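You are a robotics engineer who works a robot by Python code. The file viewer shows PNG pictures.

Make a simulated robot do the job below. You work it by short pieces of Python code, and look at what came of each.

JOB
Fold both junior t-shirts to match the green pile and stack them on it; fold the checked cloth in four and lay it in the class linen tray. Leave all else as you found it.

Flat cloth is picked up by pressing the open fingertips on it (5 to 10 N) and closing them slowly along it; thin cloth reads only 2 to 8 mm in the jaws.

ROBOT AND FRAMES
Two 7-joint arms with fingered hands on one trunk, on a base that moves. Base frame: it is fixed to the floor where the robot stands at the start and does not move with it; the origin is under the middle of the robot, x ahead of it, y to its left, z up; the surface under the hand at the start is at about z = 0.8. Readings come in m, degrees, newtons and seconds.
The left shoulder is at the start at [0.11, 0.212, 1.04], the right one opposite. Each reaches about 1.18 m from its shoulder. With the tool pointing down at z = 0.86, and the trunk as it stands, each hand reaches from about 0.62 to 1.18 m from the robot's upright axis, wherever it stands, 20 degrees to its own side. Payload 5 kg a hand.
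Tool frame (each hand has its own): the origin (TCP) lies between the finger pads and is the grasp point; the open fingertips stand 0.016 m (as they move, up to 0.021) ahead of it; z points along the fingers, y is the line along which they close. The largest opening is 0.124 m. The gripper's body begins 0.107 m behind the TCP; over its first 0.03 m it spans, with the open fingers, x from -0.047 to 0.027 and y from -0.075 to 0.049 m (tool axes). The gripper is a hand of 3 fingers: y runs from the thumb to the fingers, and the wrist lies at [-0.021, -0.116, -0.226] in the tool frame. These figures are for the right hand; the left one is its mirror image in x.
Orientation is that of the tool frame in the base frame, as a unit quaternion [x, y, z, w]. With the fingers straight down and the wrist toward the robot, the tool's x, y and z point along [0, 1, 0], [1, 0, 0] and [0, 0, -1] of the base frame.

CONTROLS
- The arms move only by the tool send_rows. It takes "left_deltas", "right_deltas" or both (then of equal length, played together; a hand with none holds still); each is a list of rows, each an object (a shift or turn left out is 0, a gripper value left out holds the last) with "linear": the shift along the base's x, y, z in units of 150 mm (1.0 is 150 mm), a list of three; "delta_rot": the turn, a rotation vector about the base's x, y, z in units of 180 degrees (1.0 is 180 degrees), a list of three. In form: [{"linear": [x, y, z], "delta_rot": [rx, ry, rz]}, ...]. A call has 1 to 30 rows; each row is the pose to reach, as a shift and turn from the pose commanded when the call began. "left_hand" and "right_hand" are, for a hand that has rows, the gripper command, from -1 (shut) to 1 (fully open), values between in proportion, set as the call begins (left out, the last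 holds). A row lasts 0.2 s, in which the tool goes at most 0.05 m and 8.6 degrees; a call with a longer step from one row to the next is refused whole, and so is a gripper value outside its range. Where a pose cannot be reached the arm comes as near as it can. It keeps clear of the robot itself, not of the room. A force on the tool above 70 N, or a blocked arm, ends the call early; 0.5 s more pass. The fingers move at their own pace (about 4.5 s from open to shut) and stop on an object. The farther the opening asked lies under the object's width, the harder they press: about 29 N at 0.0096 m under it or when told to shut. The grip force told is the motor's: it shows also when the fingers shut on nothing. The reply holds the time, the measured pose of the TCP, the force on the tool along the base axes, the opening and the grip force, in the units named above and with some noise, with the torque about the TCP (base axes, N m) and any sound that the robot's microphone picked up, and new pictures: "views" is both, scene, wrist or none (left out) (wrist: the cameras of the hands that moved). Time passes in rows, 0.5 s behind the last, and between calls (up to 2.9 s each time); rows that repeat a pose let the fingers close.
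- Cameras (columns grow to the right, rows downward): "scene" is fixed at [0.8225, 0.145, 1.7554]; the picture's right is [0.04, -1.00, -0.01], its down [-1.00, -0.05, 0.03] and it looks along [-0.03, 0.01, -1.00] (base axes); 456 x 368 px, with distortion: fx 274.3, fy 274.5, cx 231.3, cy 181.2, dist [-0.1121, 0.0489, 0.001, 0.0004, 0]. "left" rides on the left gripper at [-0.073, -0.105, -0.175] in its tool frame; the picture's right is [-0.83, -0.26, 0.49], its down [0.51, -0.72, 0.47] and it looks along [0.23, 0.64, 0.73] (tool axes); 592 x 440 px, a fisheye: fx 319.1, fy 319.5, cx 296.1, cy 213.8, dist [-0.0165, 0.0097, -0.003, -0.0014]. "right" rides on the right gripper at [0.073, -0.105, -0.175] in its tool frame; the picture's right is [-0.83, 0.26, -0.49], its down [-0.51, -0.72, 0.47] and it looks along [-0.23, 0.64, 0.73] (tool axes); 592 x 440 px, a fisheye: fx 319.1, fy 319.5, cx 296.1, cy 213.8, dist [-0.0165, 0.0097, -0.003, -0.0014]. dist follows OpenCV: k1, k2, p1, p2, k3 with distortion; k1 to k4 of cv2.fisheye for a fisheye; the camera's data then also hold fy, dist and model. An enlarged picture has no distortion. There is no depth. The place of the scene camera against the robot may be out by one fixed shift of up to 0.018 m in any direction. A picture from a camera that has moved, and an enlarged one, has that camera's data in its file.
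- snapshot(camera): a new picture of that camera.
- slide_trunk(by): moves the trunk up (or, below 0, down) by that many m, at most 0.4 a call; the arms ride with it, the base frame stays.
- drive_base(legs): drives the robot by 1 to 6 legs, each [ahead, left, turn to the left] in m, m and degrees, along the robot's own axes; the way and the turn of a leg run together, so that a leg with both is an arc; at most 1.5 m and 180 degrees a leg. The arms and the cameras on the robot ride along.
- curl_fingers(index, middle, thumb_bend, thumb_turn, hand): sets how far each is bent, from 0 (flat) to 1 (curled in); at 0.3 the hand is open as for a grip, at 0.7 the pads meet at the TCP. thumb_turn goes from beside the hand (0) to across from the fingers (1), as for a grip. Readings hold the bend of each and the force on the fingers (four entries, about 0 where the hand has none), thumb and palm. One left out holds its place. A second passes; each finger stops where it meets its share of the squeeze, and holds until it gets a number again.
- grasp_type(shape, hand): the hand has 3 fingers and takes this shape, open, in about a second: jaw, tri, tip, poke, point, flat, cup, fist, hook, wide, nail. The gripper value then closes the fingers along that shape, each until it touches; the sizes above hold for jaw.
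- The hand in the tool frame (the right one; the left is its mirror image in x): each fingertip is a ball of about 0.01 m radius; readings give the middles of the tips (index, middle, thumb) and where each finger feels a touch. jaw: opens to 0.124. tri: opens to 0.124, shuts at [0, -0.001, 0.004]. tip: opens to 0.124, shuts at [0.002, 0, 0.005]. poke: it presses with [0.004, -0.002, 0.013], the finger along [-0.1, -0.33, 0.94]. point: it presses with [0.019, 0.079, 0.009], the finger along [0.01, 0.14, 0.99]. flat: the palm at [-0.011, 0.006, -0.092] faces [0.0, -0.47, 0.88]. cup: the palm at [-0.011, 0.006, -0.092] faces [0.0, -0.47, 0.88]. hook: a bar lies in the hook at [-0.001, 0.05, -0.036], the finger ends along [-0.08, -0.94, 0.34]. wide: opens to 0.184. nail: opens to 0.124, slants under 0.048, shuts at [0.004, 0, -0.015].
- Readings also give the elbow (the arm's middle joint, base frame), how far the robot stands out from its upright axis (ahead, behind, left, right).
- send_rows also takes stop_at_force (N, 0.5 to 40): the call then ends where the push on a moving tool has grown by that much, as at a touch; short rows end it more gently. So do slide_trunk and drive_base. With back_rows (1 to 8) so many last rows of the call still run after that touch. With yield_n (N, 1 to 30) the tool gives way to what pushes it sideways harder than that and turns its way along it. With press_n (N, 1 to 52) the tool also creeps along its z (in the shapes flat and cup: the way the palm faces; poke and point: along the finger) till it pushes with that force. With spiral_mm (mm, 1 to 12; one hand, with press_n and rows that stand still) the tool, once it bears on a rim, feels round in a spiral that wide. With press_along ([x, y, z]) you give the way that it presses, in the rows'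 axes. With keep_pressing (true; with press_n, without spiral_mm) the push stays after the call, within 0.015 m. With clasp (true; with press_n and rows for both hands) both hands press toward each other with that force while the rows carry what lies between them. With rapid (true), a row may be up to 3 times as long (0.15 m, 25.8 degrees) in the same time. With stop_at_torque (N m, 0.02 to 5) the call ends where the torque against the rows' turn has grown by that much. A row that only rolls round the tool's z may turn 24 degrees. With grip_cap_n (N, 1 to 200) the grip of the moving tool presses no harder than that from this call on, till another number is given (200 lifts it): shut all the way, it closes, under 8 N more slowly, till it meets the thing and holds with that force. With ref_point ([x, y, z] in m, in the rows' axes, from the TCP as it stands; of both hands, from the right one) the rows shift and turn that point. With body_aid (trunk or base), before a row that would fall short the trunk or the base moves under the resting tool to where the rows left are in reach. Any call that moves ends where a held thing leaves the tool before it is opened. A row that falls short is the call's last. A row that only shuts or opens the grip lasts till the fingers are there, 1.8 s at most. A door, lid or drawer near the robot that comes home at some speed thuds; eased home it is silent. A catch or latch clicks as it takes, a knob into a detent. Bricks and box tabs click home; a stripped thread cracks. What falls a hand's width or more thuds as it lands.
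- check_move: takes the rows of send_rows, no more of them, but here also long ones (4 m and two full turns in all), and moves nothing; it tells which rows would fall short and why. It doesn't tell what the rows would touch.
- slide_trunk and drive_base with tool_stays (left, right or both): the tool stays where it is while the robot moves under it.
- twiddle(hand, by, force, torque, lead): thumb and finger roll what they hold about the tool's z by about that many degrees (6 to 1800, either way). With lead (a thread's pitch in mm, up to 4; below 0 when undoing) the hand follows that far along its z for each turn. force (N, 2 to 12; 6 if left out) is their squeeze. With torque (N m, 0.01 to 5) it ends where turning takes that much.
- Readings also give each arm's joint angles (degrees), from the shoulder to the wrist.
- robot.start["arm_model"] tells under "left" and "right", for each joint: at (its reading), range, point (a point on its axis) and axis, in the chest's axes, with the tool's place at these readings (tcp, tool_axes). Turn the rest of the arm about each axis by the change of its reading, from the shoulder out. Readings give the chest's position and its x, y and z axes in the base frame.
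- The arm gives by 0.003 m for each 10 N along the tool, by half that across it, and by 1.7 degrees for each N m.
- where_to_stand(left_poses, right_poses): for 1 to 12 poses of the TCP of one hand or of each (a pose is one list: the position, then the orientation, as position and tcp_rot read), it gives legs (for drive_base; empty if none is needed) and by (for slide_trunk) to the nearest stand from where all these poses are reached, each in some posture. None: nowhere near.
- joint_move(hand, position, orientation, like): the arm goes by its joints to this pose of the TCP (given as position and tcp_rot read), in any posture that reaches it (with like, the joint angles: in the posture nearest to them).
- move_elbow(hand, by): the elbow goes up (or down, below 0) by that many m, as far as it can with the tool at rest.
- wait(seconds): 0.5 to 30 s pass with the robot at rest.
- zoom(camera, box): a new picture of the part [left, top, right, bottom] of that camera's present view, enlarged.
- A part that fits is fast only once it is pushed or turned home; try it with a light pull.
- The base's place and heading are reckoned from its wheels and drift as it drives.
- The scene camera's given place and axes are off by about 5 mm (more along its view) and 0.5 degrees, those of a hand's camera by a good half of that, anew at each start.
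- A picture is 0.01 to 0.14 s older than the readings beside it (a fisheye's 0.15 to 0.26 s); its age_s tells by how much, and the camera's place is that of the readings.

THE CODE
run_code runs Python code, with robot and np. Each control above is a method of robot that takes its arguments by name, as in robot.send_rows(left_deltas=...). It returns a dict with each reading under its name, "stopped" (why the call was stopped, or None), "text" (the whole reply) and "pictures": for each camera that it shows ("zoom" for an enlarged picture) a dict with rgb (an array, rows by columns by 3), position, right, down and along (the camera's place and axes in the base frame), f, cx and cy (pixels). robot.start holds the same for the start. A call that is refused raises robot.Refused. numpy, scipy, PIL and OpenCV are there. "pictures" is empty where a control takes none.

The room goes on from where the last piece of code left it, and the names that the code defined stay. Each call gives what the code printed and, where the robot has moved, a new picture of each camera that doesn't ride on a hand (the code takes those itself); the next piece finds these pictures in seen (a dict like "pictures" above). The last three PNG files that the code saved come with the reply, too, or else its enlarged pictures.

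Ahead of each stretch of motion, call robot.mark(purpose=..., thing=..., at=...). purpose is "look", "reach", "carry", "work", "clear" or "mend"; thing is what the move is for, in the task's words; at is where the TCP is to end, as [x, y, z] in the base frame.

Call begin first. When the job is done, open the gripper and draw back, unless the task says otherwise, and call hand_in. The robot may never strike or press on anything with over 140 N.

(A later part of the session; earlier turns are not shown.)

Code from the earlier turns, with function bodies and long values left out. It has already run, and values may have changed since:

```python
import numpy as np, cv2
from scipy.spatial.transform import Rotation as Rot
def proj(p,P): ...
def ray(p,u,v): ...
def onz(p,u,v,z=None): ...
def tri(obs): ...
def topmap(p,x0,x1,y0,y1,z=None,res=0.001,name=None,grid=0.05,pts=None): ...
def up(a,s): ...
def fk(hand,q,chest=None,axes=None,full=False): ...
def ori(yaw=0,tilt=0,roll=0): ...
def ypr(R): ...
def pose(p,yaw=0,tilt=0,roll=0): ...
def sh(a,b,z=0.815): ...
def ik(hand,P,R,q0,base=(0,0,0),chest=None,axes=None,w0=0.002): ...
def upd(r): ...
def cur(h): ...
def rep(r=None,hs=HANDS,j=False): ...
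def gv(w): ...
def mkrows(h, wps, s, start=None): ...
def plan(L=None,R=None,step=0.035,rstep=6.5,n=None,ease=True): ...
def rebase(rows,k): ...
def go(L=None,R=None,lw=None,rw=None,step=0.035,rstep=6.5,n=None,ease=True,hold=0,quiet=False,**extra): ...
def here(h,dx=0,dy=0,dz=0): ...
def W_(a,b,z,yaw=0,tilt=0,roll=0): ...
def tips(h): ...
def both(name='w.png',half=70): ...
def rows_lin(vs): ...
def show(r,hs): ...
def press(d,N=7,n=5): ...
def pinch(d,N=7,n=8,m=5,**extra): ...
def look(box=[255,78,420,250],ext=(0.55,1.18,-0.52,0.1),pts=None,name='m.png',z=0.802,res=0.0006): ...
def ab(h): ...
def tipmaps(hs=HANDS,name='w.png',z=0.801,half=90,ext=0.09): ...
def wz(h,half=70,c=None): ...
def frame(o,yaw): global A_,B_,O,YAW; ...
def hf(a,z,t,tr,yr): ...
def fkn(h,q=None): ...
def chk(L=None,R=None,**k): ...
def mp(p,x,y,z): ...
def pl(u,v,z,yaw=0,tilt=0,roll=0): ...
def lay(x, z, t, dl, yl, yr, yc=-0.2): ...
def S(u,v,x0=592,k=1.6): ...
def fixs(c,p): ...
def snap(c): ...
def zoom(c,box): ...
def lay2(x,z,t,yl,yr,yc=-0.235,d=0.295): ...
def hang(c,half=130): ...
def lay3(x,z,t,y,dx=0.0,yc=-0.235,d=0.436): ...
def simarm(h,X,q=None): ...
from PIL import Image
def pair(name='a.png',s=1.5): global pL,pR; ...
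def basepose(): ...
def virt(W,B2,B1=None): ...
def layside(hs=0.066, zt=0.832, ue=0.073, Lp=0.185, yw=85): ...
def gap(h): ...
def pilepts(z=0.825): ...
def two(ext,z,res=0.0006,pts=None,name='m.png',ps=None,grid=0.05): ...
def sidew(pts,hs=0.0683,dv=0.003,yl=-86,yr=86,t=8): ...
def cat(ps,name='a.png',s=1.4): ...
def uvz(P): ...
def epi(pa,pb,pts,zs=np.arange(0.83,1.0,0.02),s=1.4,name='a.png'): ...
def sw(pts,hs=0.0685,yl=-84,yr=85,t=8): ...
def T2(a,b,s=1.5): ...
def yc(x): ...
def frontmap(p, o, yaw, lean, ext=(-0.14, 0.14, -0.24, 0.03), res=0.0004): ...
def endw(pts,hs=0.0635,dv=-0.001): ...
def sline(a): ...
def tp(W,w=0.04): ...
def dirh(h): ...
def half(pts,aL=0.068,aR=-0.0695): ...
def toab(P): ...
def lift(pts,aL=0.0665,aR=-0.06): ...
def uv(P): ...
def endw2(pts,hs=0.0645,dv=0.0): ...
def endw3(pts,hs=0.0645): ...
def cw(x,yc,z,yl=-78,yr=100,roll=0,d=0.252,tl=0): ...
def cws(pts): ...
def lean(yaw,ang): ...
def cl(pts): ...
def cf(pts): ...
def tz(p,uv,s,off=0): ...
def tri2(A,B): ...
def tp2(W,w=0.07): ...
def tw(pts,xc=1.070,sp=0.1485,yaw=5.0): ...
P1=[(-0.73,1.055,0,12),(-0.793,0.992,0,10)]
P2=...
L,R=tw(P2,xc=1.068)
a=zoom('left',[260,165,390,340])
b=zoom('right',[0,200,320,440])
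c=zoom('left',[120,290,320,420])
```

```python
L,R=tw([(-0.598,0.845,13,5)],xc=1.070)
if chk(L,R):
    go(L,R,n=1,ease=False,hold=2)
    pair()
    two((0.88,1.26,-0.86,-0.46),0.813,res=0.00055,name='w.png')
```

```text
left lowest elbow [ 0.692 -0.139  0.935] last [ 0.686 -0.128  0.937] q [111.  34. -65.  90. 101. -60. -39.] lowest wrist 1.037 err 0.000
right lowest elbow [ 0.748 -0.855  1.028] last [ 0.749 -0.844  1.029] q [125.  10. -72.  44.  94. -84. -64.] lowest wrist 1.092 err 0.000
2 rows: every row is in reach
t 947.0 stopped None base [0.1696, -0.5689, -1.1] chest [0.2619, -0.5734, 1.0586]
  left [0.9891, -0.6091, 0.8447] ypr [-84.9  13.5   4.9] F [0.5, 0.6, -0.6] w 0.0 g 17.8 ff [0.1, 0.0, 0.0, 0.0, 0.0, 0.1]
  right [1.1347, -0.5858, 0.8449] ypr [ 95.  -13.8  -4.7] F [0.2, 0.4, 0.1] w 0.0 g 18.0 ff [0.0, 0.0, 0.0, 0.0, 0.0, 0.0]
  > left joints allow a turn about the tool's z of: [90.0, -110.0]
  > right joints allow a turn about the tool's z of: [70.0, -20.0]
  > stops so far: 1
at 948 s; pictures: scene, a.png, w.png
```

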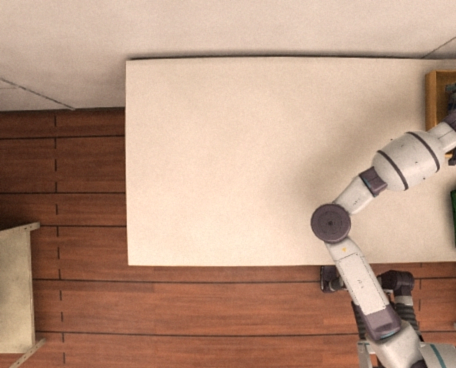

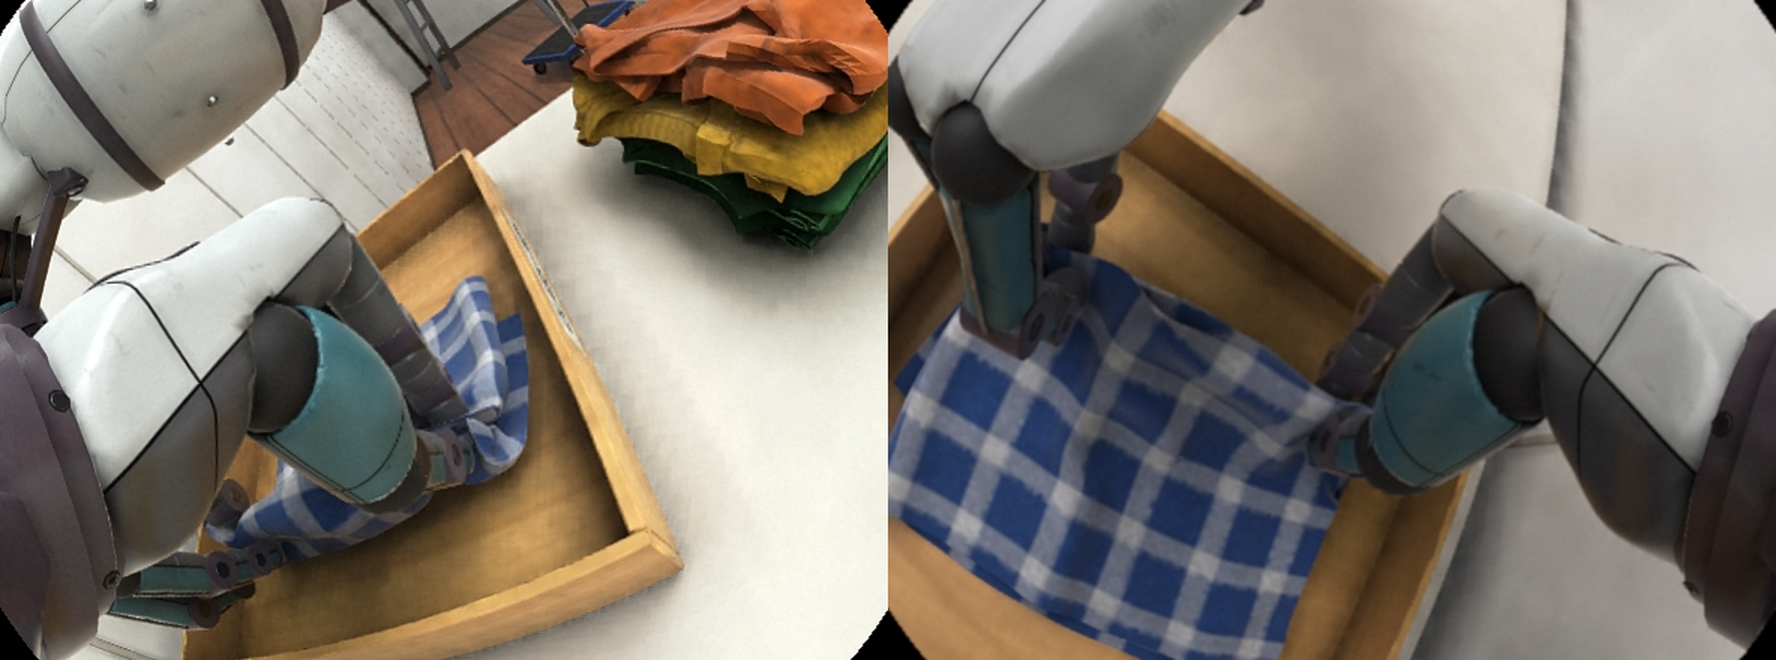

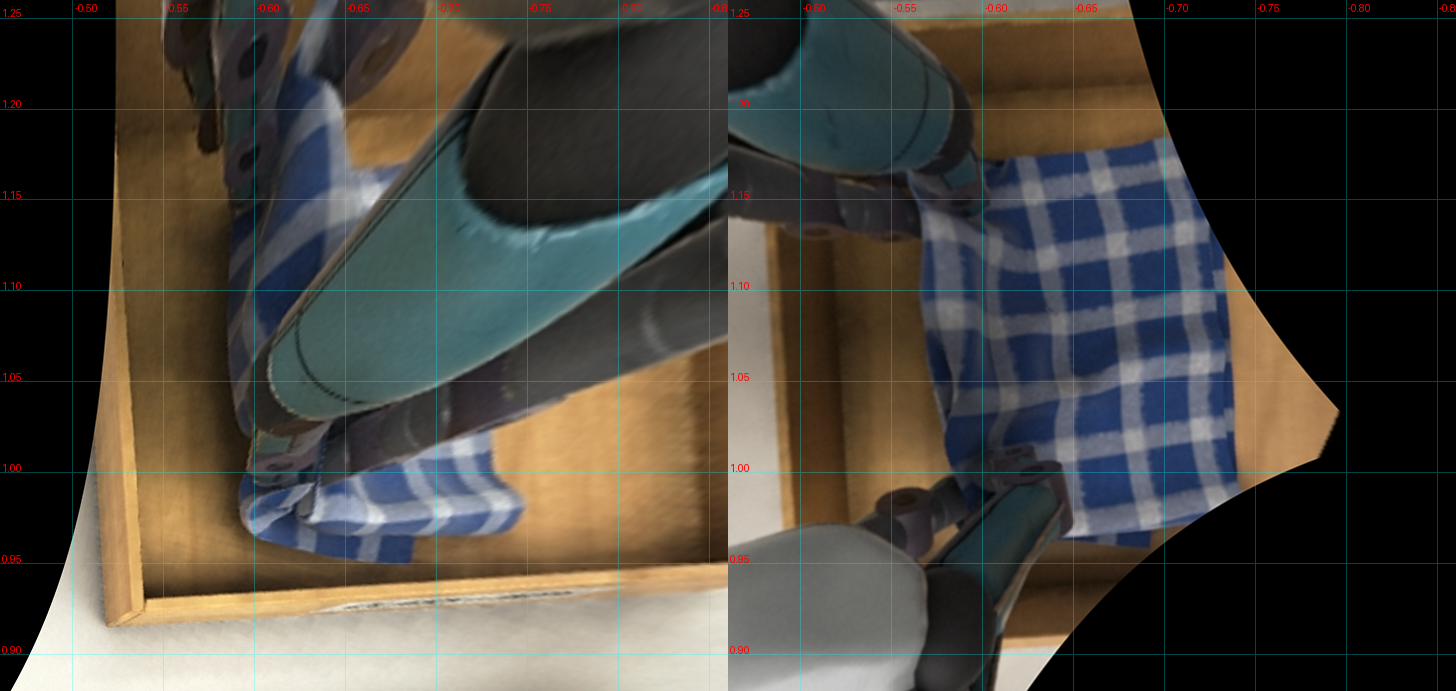

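```python
P3=[(-0.60,0.90,8,7),(-0.60,0.96,3,9),(-0.596,0.992,0,10)]
P4=[(-0.598,0.974,0,10),(-0.614,0.958,-1,9),(-0.658,0.949,-3,9),(-0.697,0.924,-5,8),(-0.738,0.885,-8,7),(-0.763,0.857,-10,6),(-0.774,0.844,-11,6)]
L,R=tw(P3+P4,xc=1.074)
print(chk(L,R))
out=plan(L,R)
for h in ('left','right'):
    S=simarm(h,out[h][1]);best=9
    for q,el,e,wr in S:
        for s in np.linspace(0,1,12):
            P=el+(wr-el)*s;u,v,z=uvz(P);dd=np.linalg.norm([max(0,abs(u)-0.13),max(0,abs(v)-0.11),max(0,z-0.895)]);best=min(best,dd)
    print(h,'forearm axis to shirt stack',round(best,3))
```

```text
left lowest elbow [ 0.69  -0.129  0.948] last [ 0.761 -0.344  1.026] q [125.   8. -79.  69.  89. -72. -25.] lowest wrist 1.053 err 0.000
right lowest elbow [ 0.728 -0.93   1.002] last [ 0.728 -0.93   1.002] q [120.  20. -59.  31. 109. -91. -88.] lowest wrist 1.046 err 0.000
14 rows: every row is in reach
True
left forearm axis to shirt stack 0.188
right forearm axis to shirt stack 0.135
at 949 s; pictures: scene
```

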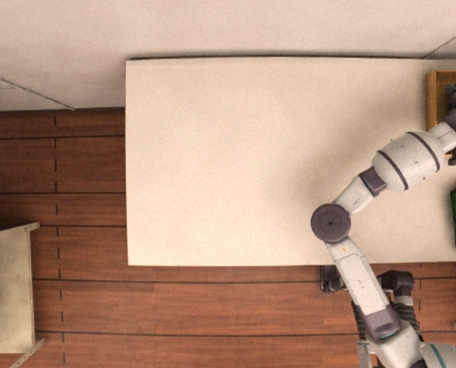

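```python
robot.mark(purpose='mend',thing='folded checked cloth (even up the halves)',at=[1.01,-0.786,0.844])
go(*tw(P3,xc=1.074),step=0.02,hold=3)
pair('m.png')
go(*tw(P4,xc=1.074),step=0.014)
pair()
two((0.88,1.26,-0.9,-0.48),0.813,res=0.00055,name='w.png')
```

```text
t 951.5 stopped None base [0.1696, -0.5688, -1.1] chest [0.262, -0.5737, 1.0584]
  left [0.993, -0.6086, 0.9922] ypr [-85.    1.1   9.9] F [1.1, 0.2, -0.5] w 0.0 g 18.1 ff [0.0, 0.0, 0.0, 0.0, 0.1, 0.0]
  right [1.14, -0.5843, 0.992] ypr [ 94.9  -0.8 -10.1] F [-0.4, -0.1, -0.5] w 0.0 g 18.4 ff [0.0, 0.1, 0.1, 0.0, 0.0, 0.0]
  > left joints allow a turn about the tool's z of: [90.0, -110.0]
  > right joints allow a turn about the tool's z of: [70.0, -20.0]
  > stops so far: 1
t 957.2 stopped None base [0.1696, -0.5688, -1.1] chest [0.2618, -0.5738, 1.0586]
  left [1.0084, -0.785, 0.8439] ypr [-85.  -10.6   6. ] F [0.8, -0.1, -0.3] w 0.0 g 18.6 ff [0.0, 0.0, 0.0, 0.0, 0.0, 0.0]
  right [1.1551, -0.7627, 0.8444] ypr [94.9 10.2 -6.2] F [-0.5, -0.2, -0.3] w 0.0 g 17.9 ff [0.0, 0.1, 0.0, 0.1, 0.0, 0.0]
  > left joints allow a turn about the tool's z of: [60.0, -70.0]
  > right joints allow a turn about the tool's z of: [70.0, -10.0]
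  > stops so far: 1
at 957 s; pictures: scene, m.png, a.png, w.png
```

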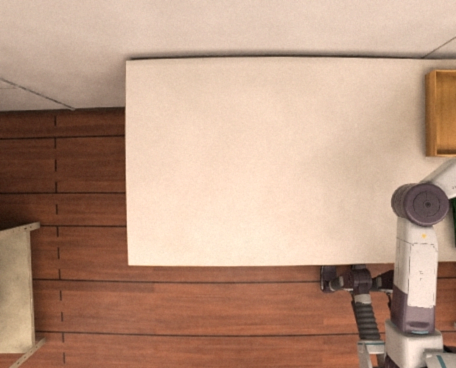

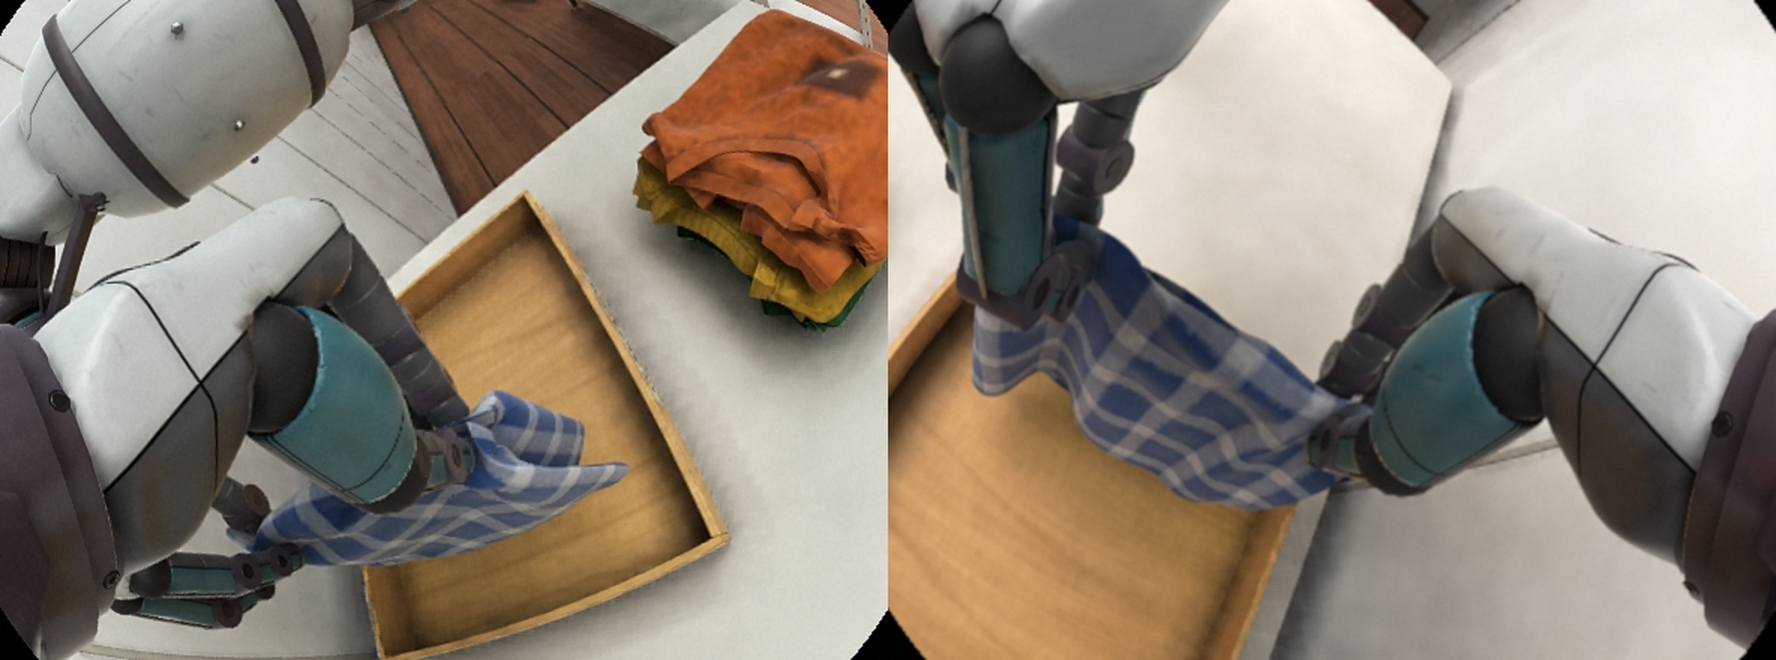

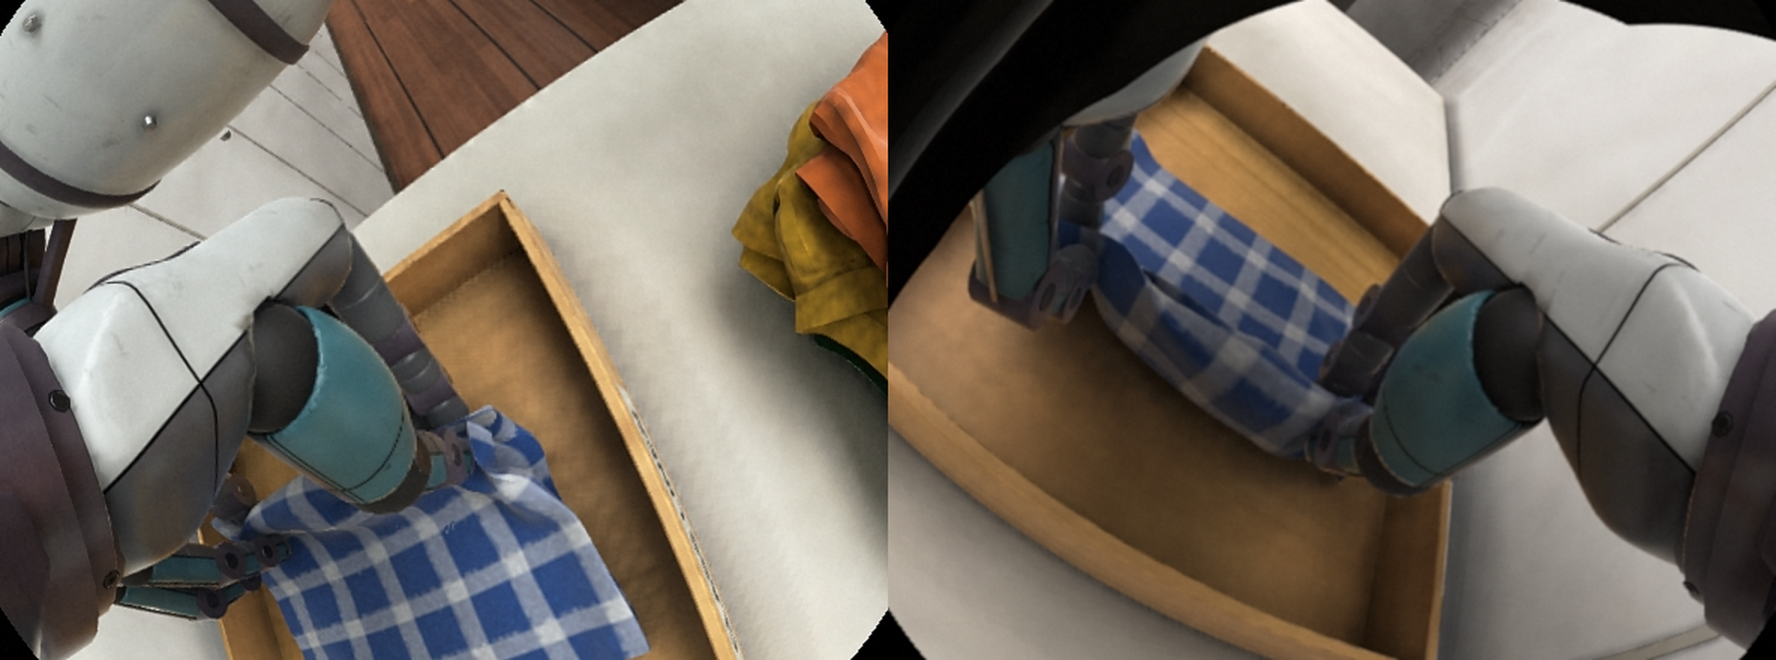

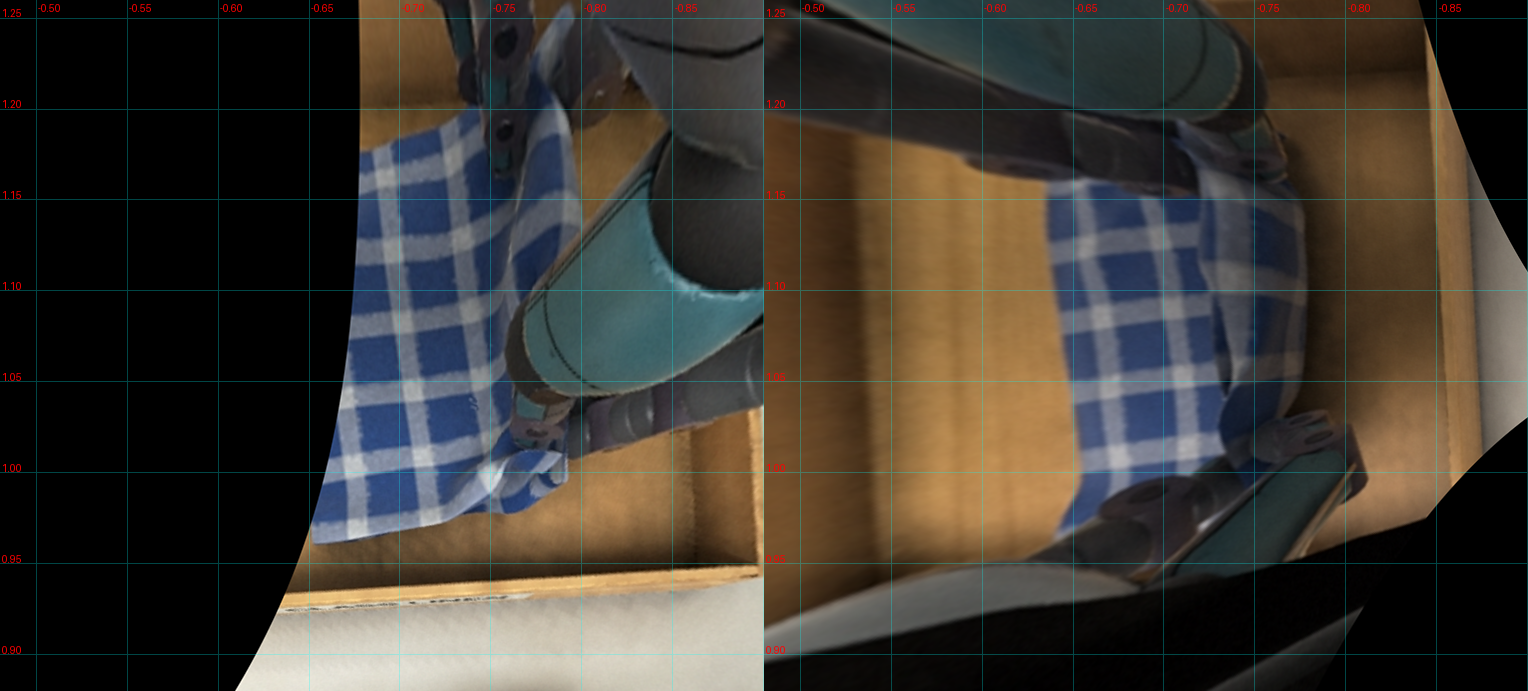

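```python
a=zoom('left',[290,250,460,440]);b=zoom('right',[110,70,340,340]);cat([a,b],'w.png',1.6)
c=zoom('left',[130,300,300,440]);Image.fromarray(c['rgb']).resize((900,int(900*c['rgb'].shape[0]/c['rgb'].shape[1])),Image.LANCZOS).save('m.png')
```

```text
at 957 s; pictures: w.png, m.png
```

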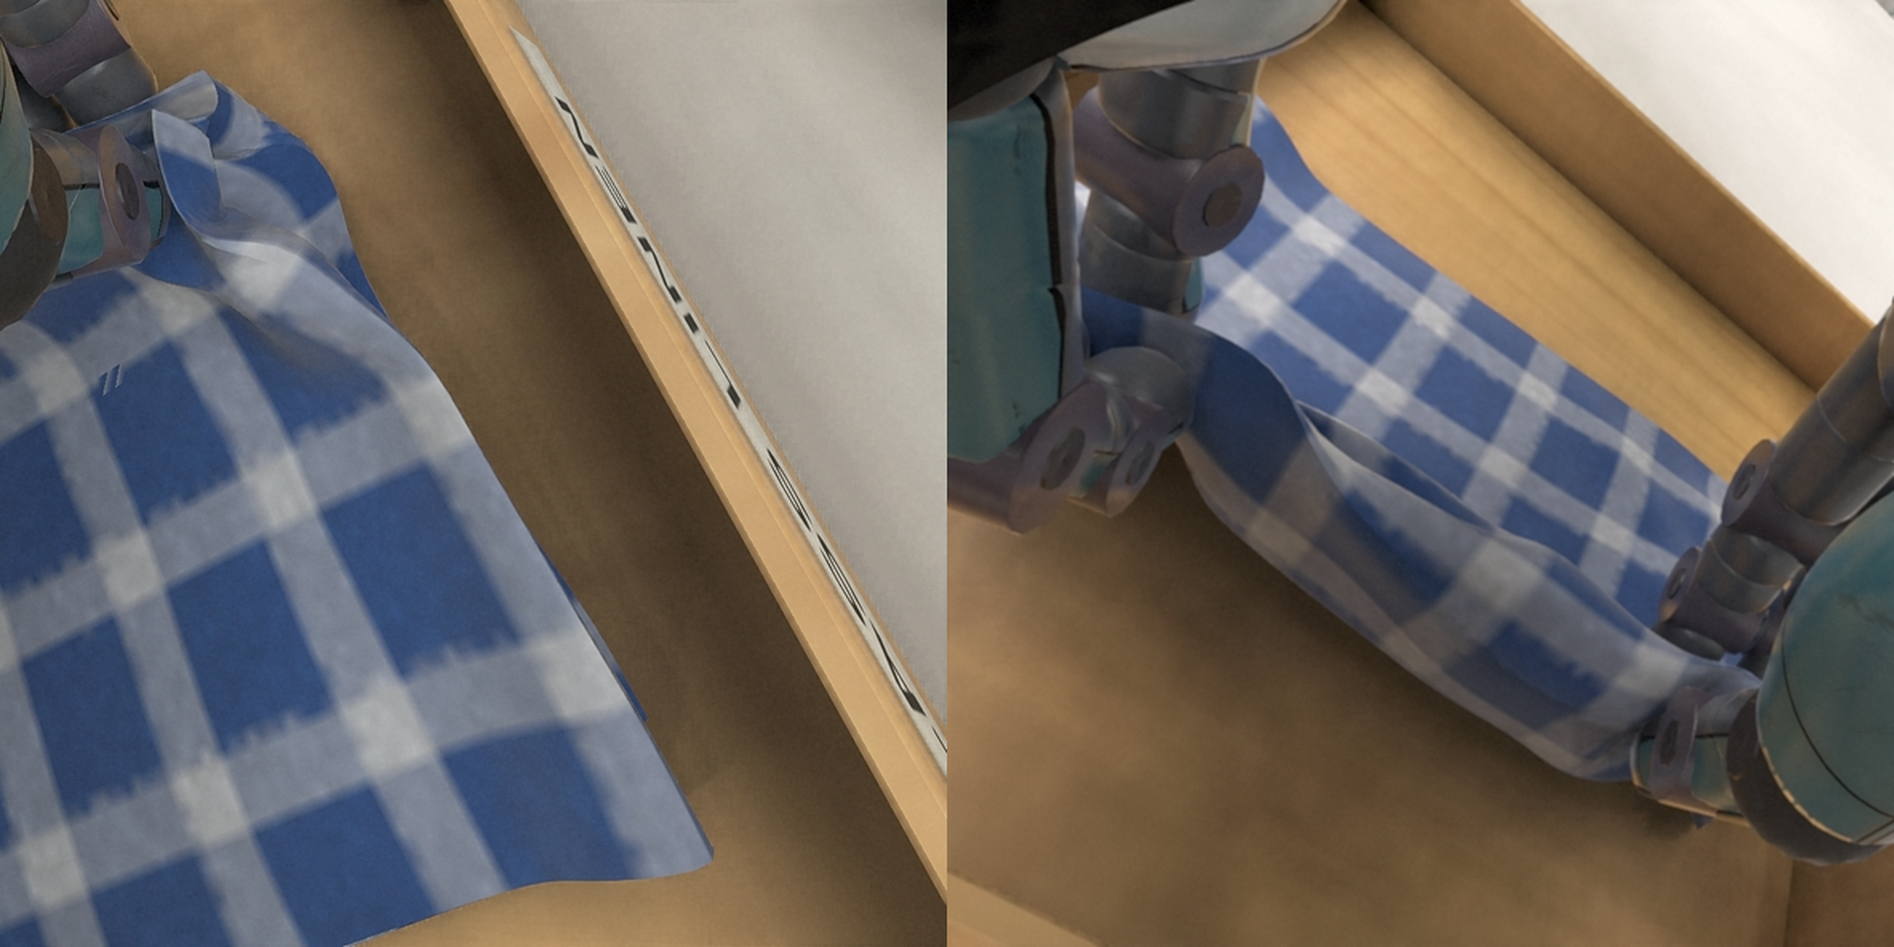

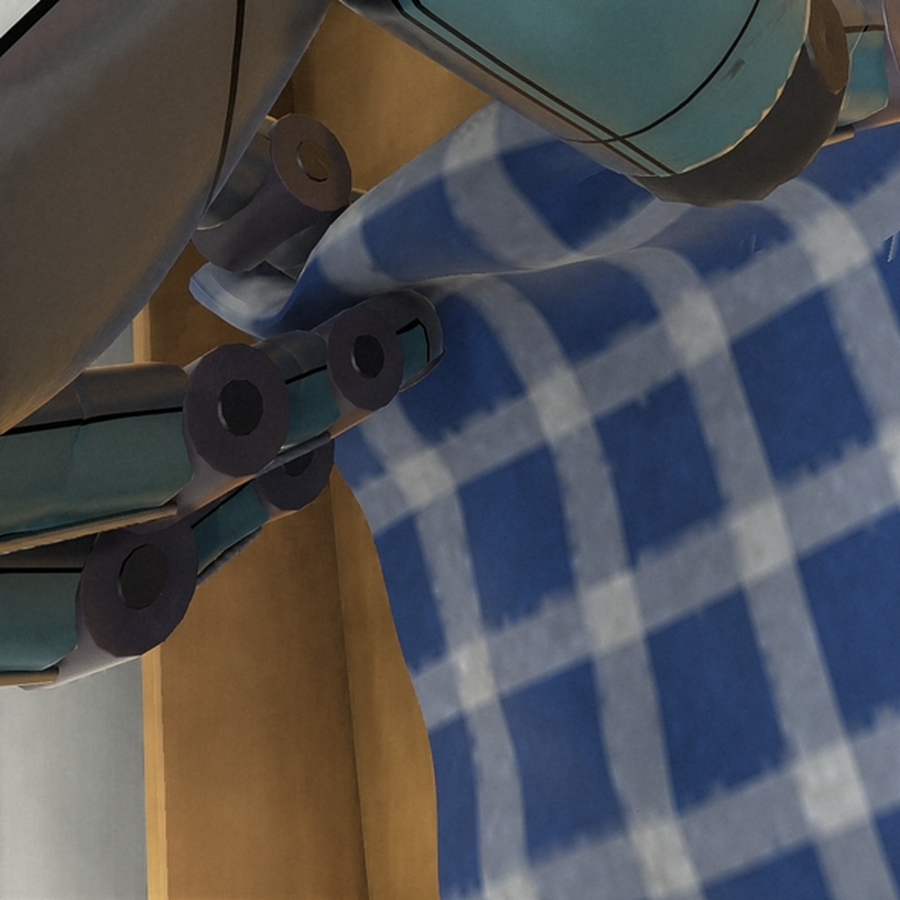

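```python
robot.mark(purpose='clear',thing='folded checked cloth',at=[1.0,-0.78,0.93])
go(*tw([(-0.781,0.844,-9,6)],xc=1.074),lw=0.024,rw=0.024,n=5,ease=False,quiet=True);rep()
L,R=tw([(-0.796,0.853,-6,6),(-0.806,0.87,-3,7),(-0.80,0.90,0,9),(-0.775,0.935,0,12)],xc=1.072)
if chk(L,R):
    go(L,R,step=0.014)
pair()
two((0.88,1.26,-0.9,-0.48),0.815,res=0.00055,name='w.png')
```

```text
t 958.6 stopped None base [0.1696, -0.5688, -1.1] chest [0.2619, -0.5738, 1.0584]
  left [1.009, -0.7928, 0.8439] ypr [-84.8  -8.7   5.9] F [0.1, 0.2, -0.2] w 0.0256 g 0.1 ff [0.0, 0.0, 0.1, 0.1, 0.0, 0.0]
  right [1.1553, -0.7689, 0.8442] ypr [95.   8.8 -5.9] F [0.1, -0.3, -0.2] w 0.0248 g 0.0 ff [0.0, 0.0, 0.1, 0.1, 0.0, 0.1]
left lowest elbow [ 0.761 -0.346  1.018] last [ 0.758 -0.298  1.043] q [127.  13. -73.  78.  88. -66. -24.] lowest wrist 1.092 err 0.000
right lowest elbow [ 0.726 -0.941  1.016] last [ 0.719 -0.963  1.044] q [126.  24. -62.  45. 102. -88. -78.] lowest wrist 1.074 err 0.000
4 rows: every row is in reach
t 961.1 stopped None base [0.1696, -0.5688, -1.1] chest [0.2618, -0.5739, 1.0591]
  left [1.0069, -0.7868, 0.9348] ypr [-84.8   1.3  12.2] F [0.3, 0.0, -0.6] w 0.0253 g 0.1 ff [0.0, 0.0, 0.0, 0.0, 0.1, 0.1]
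  right [1.154, -0.7641, 0.9344] ypr [ 95.2  -1.1 -11.9] F [0.3, 0.1, 0.0] w 0.0246 g 0.1 ff [0.0, 0.0, 0.0, 0.0, 0.0, 0.0]
  > left joints allow a turn about the tool's z of: [90.0, -100.0]
  > right joints allow a turn about the tool's z of: [70.0, -20.0]
  > stops so far: 1
at 961 s; pictures: scene, a.png, w.png
```

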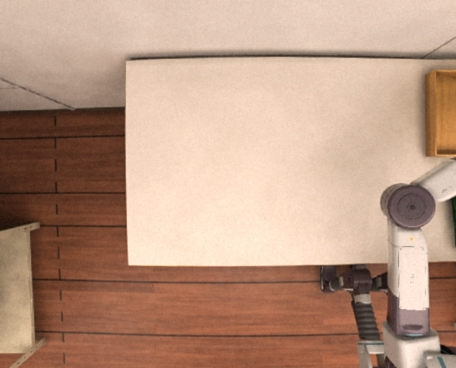

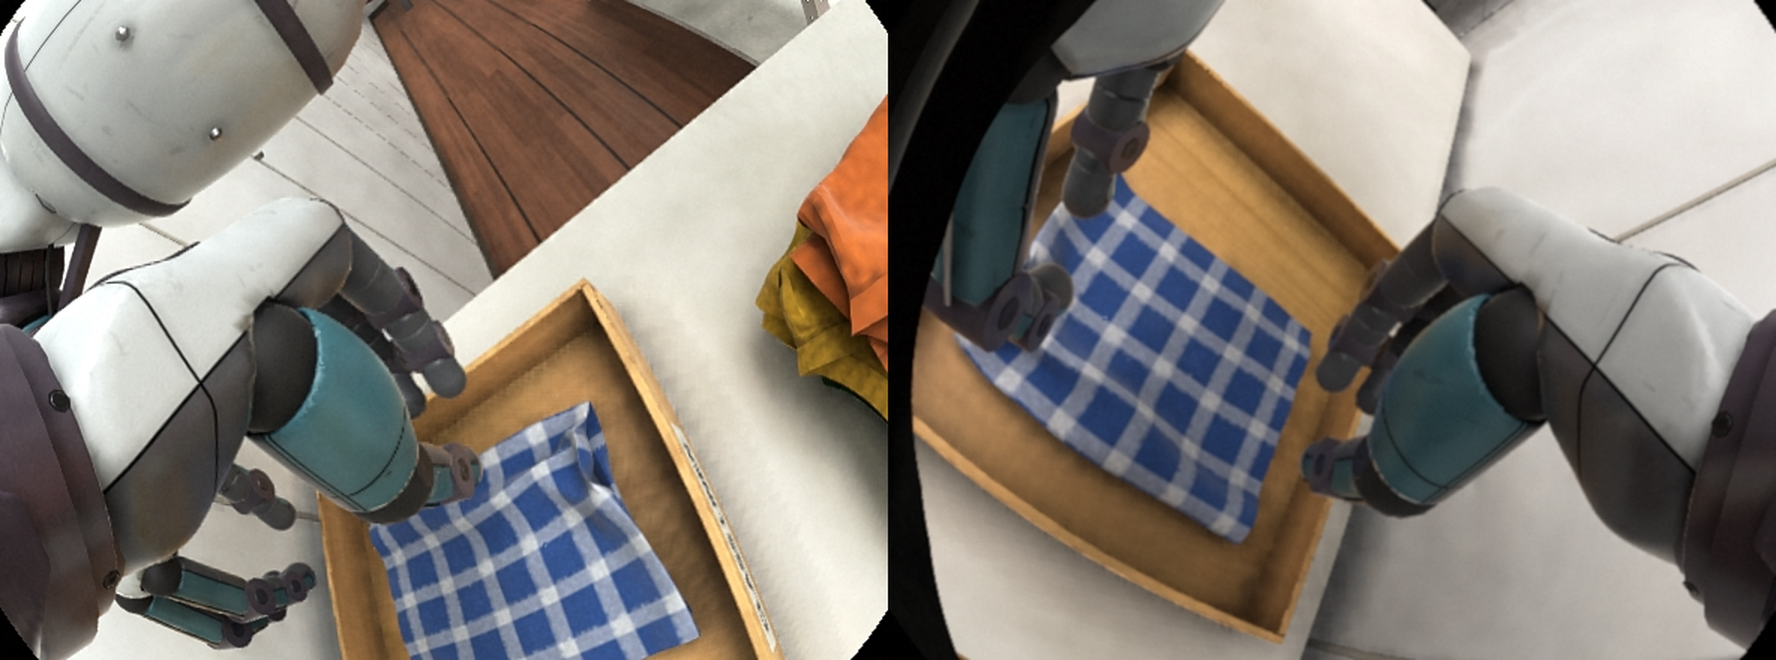

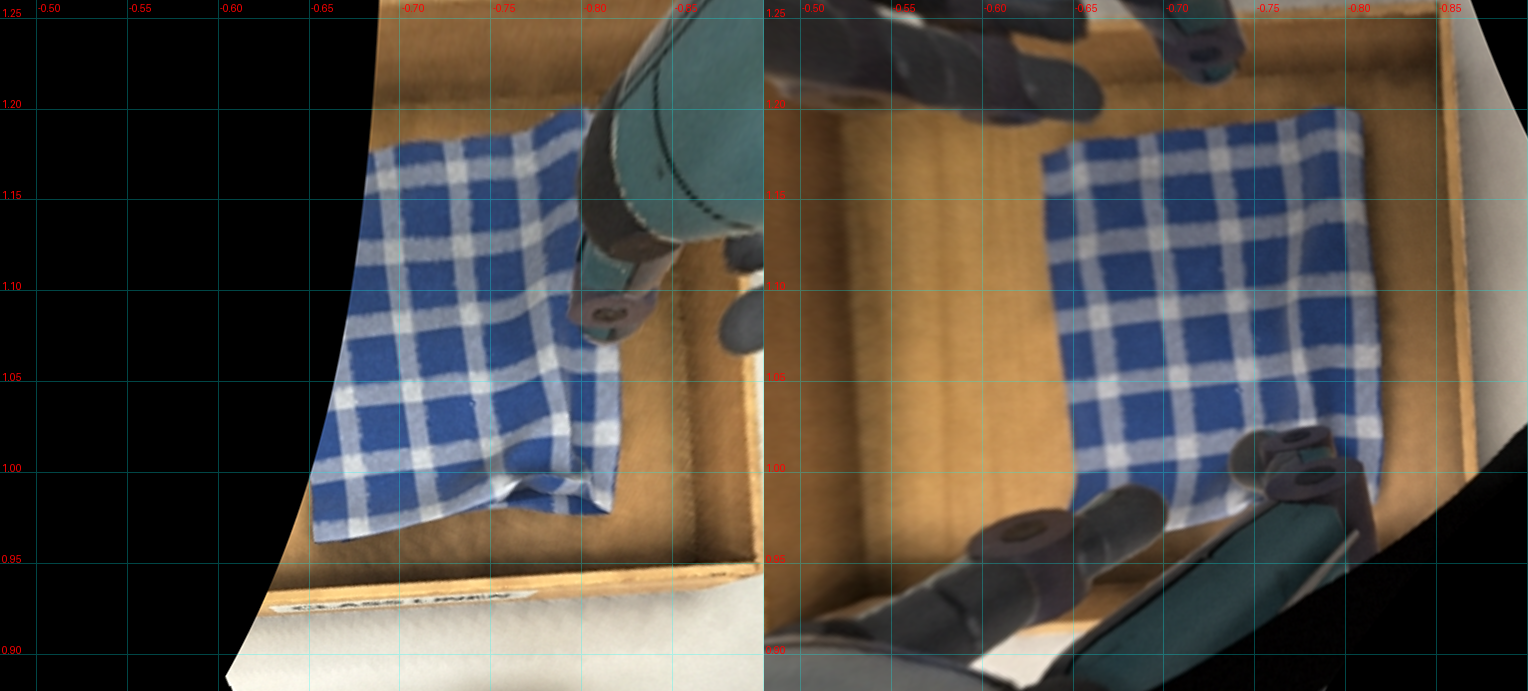

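```python
L=[[0.985,-0.74,1.0,-80,0,10],[0.90,-0.60,1.08,-55,0,6],[0.82,-0.52,1.11,-35,0,0]]
R=[[1.12,-0.79,1.0,88,0,-12],[0.99,-0.85,1.08,60,0,-6],[0.86,-0.87,1.11,40,0,0]]
if chk(L,R):
    robot.mark(purpose='clear',thing='folded checked cloth',at=L[-1][:3])
    go(L,R,lw=0.124,rw=0.124,step=0.03)
    pair()
    two((0.54,1.28,-0.95,-0.46),0.85,res=0.0008,name='w.png')
```

```text
left lowest elbow [ 0.757 -0.294  1.047] last [ 0.634 -0.051  1.143] q [141.  46. -67. 117.  90. -86.  40.] lowest wrist 1.168 err 0.000
right lowest elbow [ 0.716 -0.969  1.047] last [ 0.51  -1.201  1.085] q [133.  62. -58. 106.  99. -87.   6.] lowest wrist 1.172 err 0.000
14 rows: every row is in reach
t 964.9 stopped None base [0.1696, -0.5688, -1.1] chest [0.2619, -0.5738, 1.0587]
  left [0.8194, -0.5197, 1.1104] ypr [-35.1  -0.1  -0.2] F [0.2, 0.1, -0.4] w 0.1236 g 0.0 ff [0.0, 0.1, 0.1, 0.1, 0.0, 0.0]
  right [0.8593, -0.8698, 1.1102] ypr [40.3 -0.3 -0.1] F [0.1, -0.2, -0.3] w 0.1168 g 0.1 ff [0.0, 0.1, 0.1, 0.0, 0.0, 0.1]
  > left joints allow a turn about the tool's z of: [160.0, -90.0]
  > right joints allow a turn about the tool's z of: [100.0, -110.0]
  > stops so far: 1
at 966 s; pictures: scene, a.png, w.png
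```

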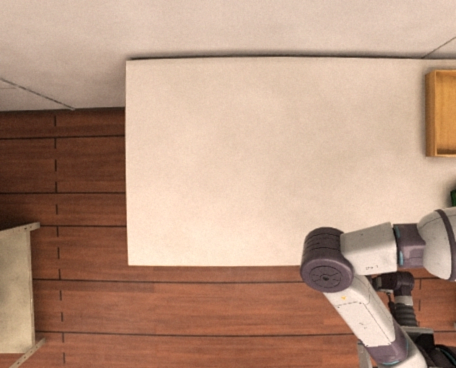

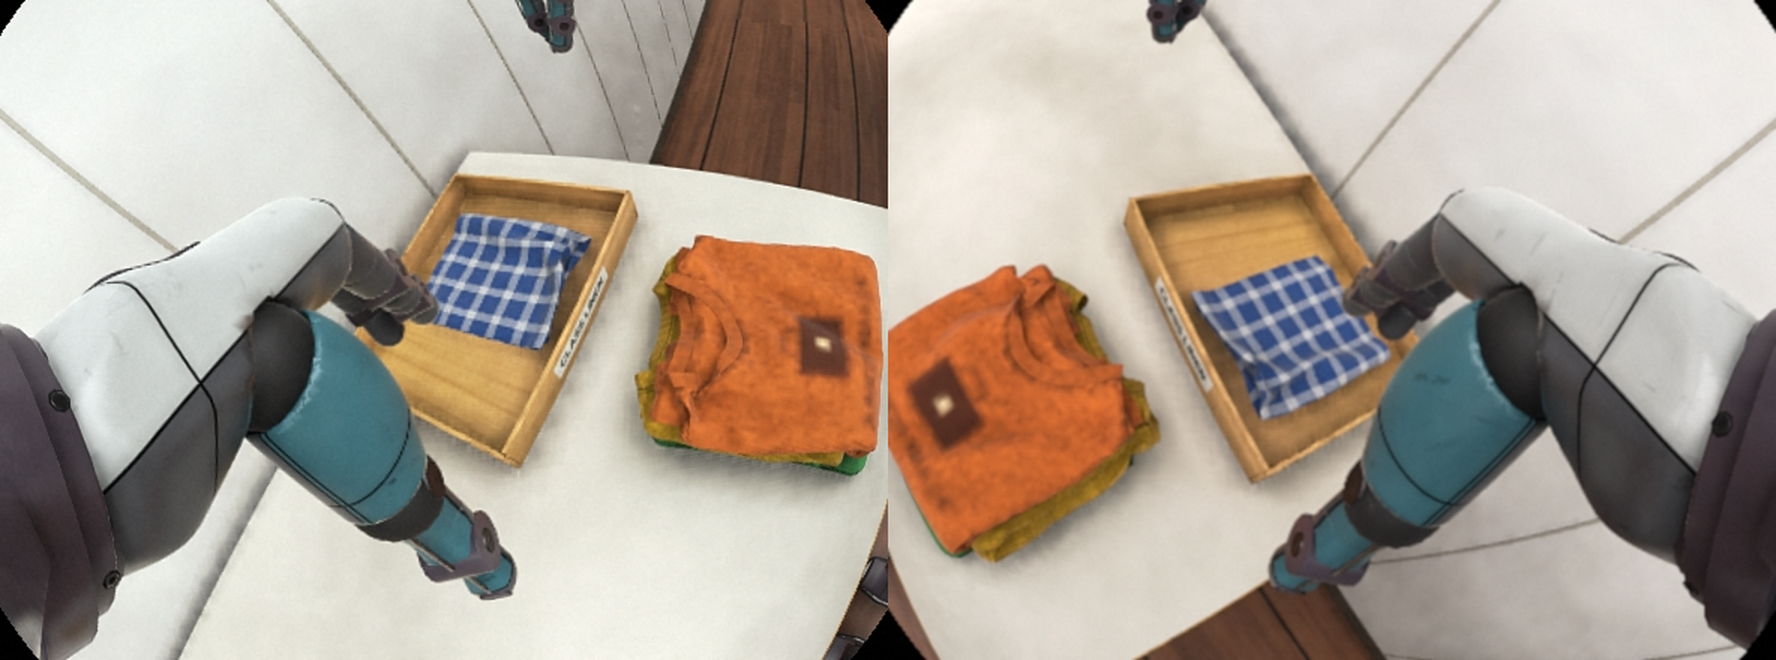

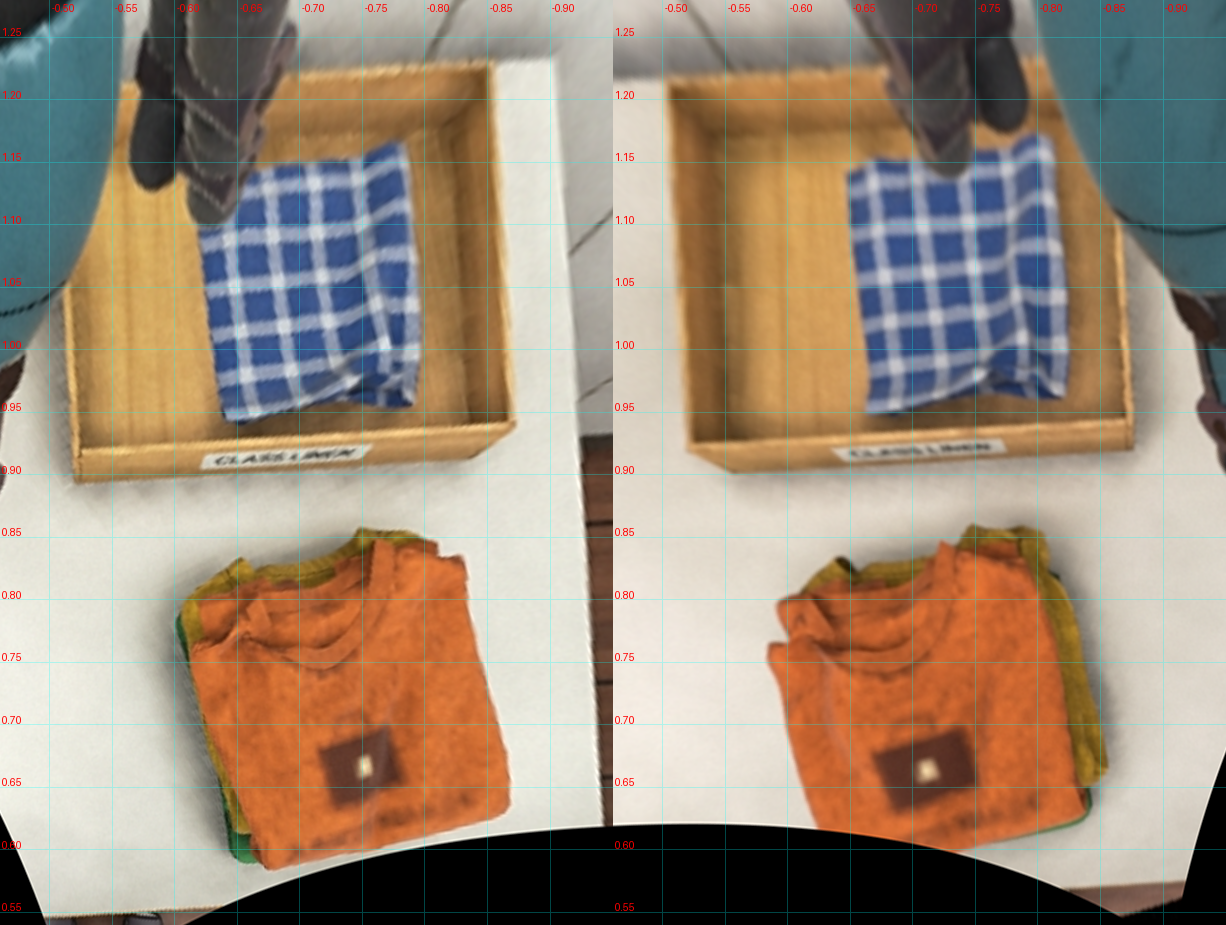

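```python
for nm,l,r in [('near-left',(543,348),(1194,293)),('near-right',(590,238),(1260,417)),('far-right',(461,215),(1390,357))]:
    print(nm,T2(l,r))
a=zoom('left',[260,100,440,280]);b=zoom('right',[0,160,200,390]);cat([a,b],'w.png',1.4)
```

```text
near-left (array([ 0.963, -0.651,  0.82 ]), np.float64(2.4))
near-right (array([ 0.981, -0.813,  0.812]), np.float64(0.7))
far-right (array([ 1.209, -0.805,  0.809]), np.float64(0.3))
at 969 s; pictures: w.png
```

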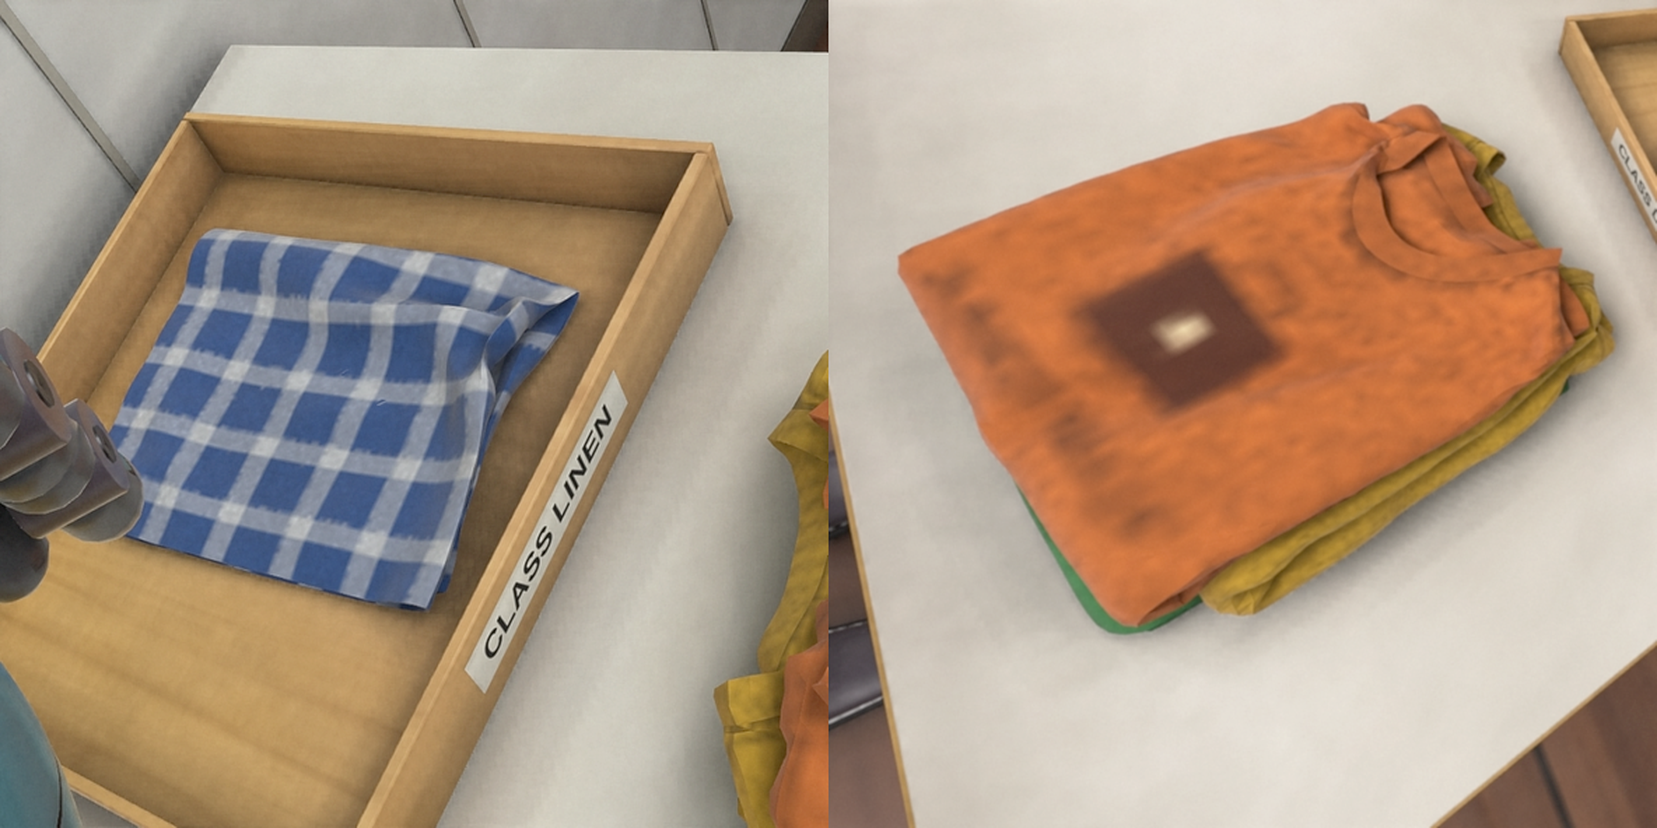

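Request:
hand_in()

```text
Handed in.
```

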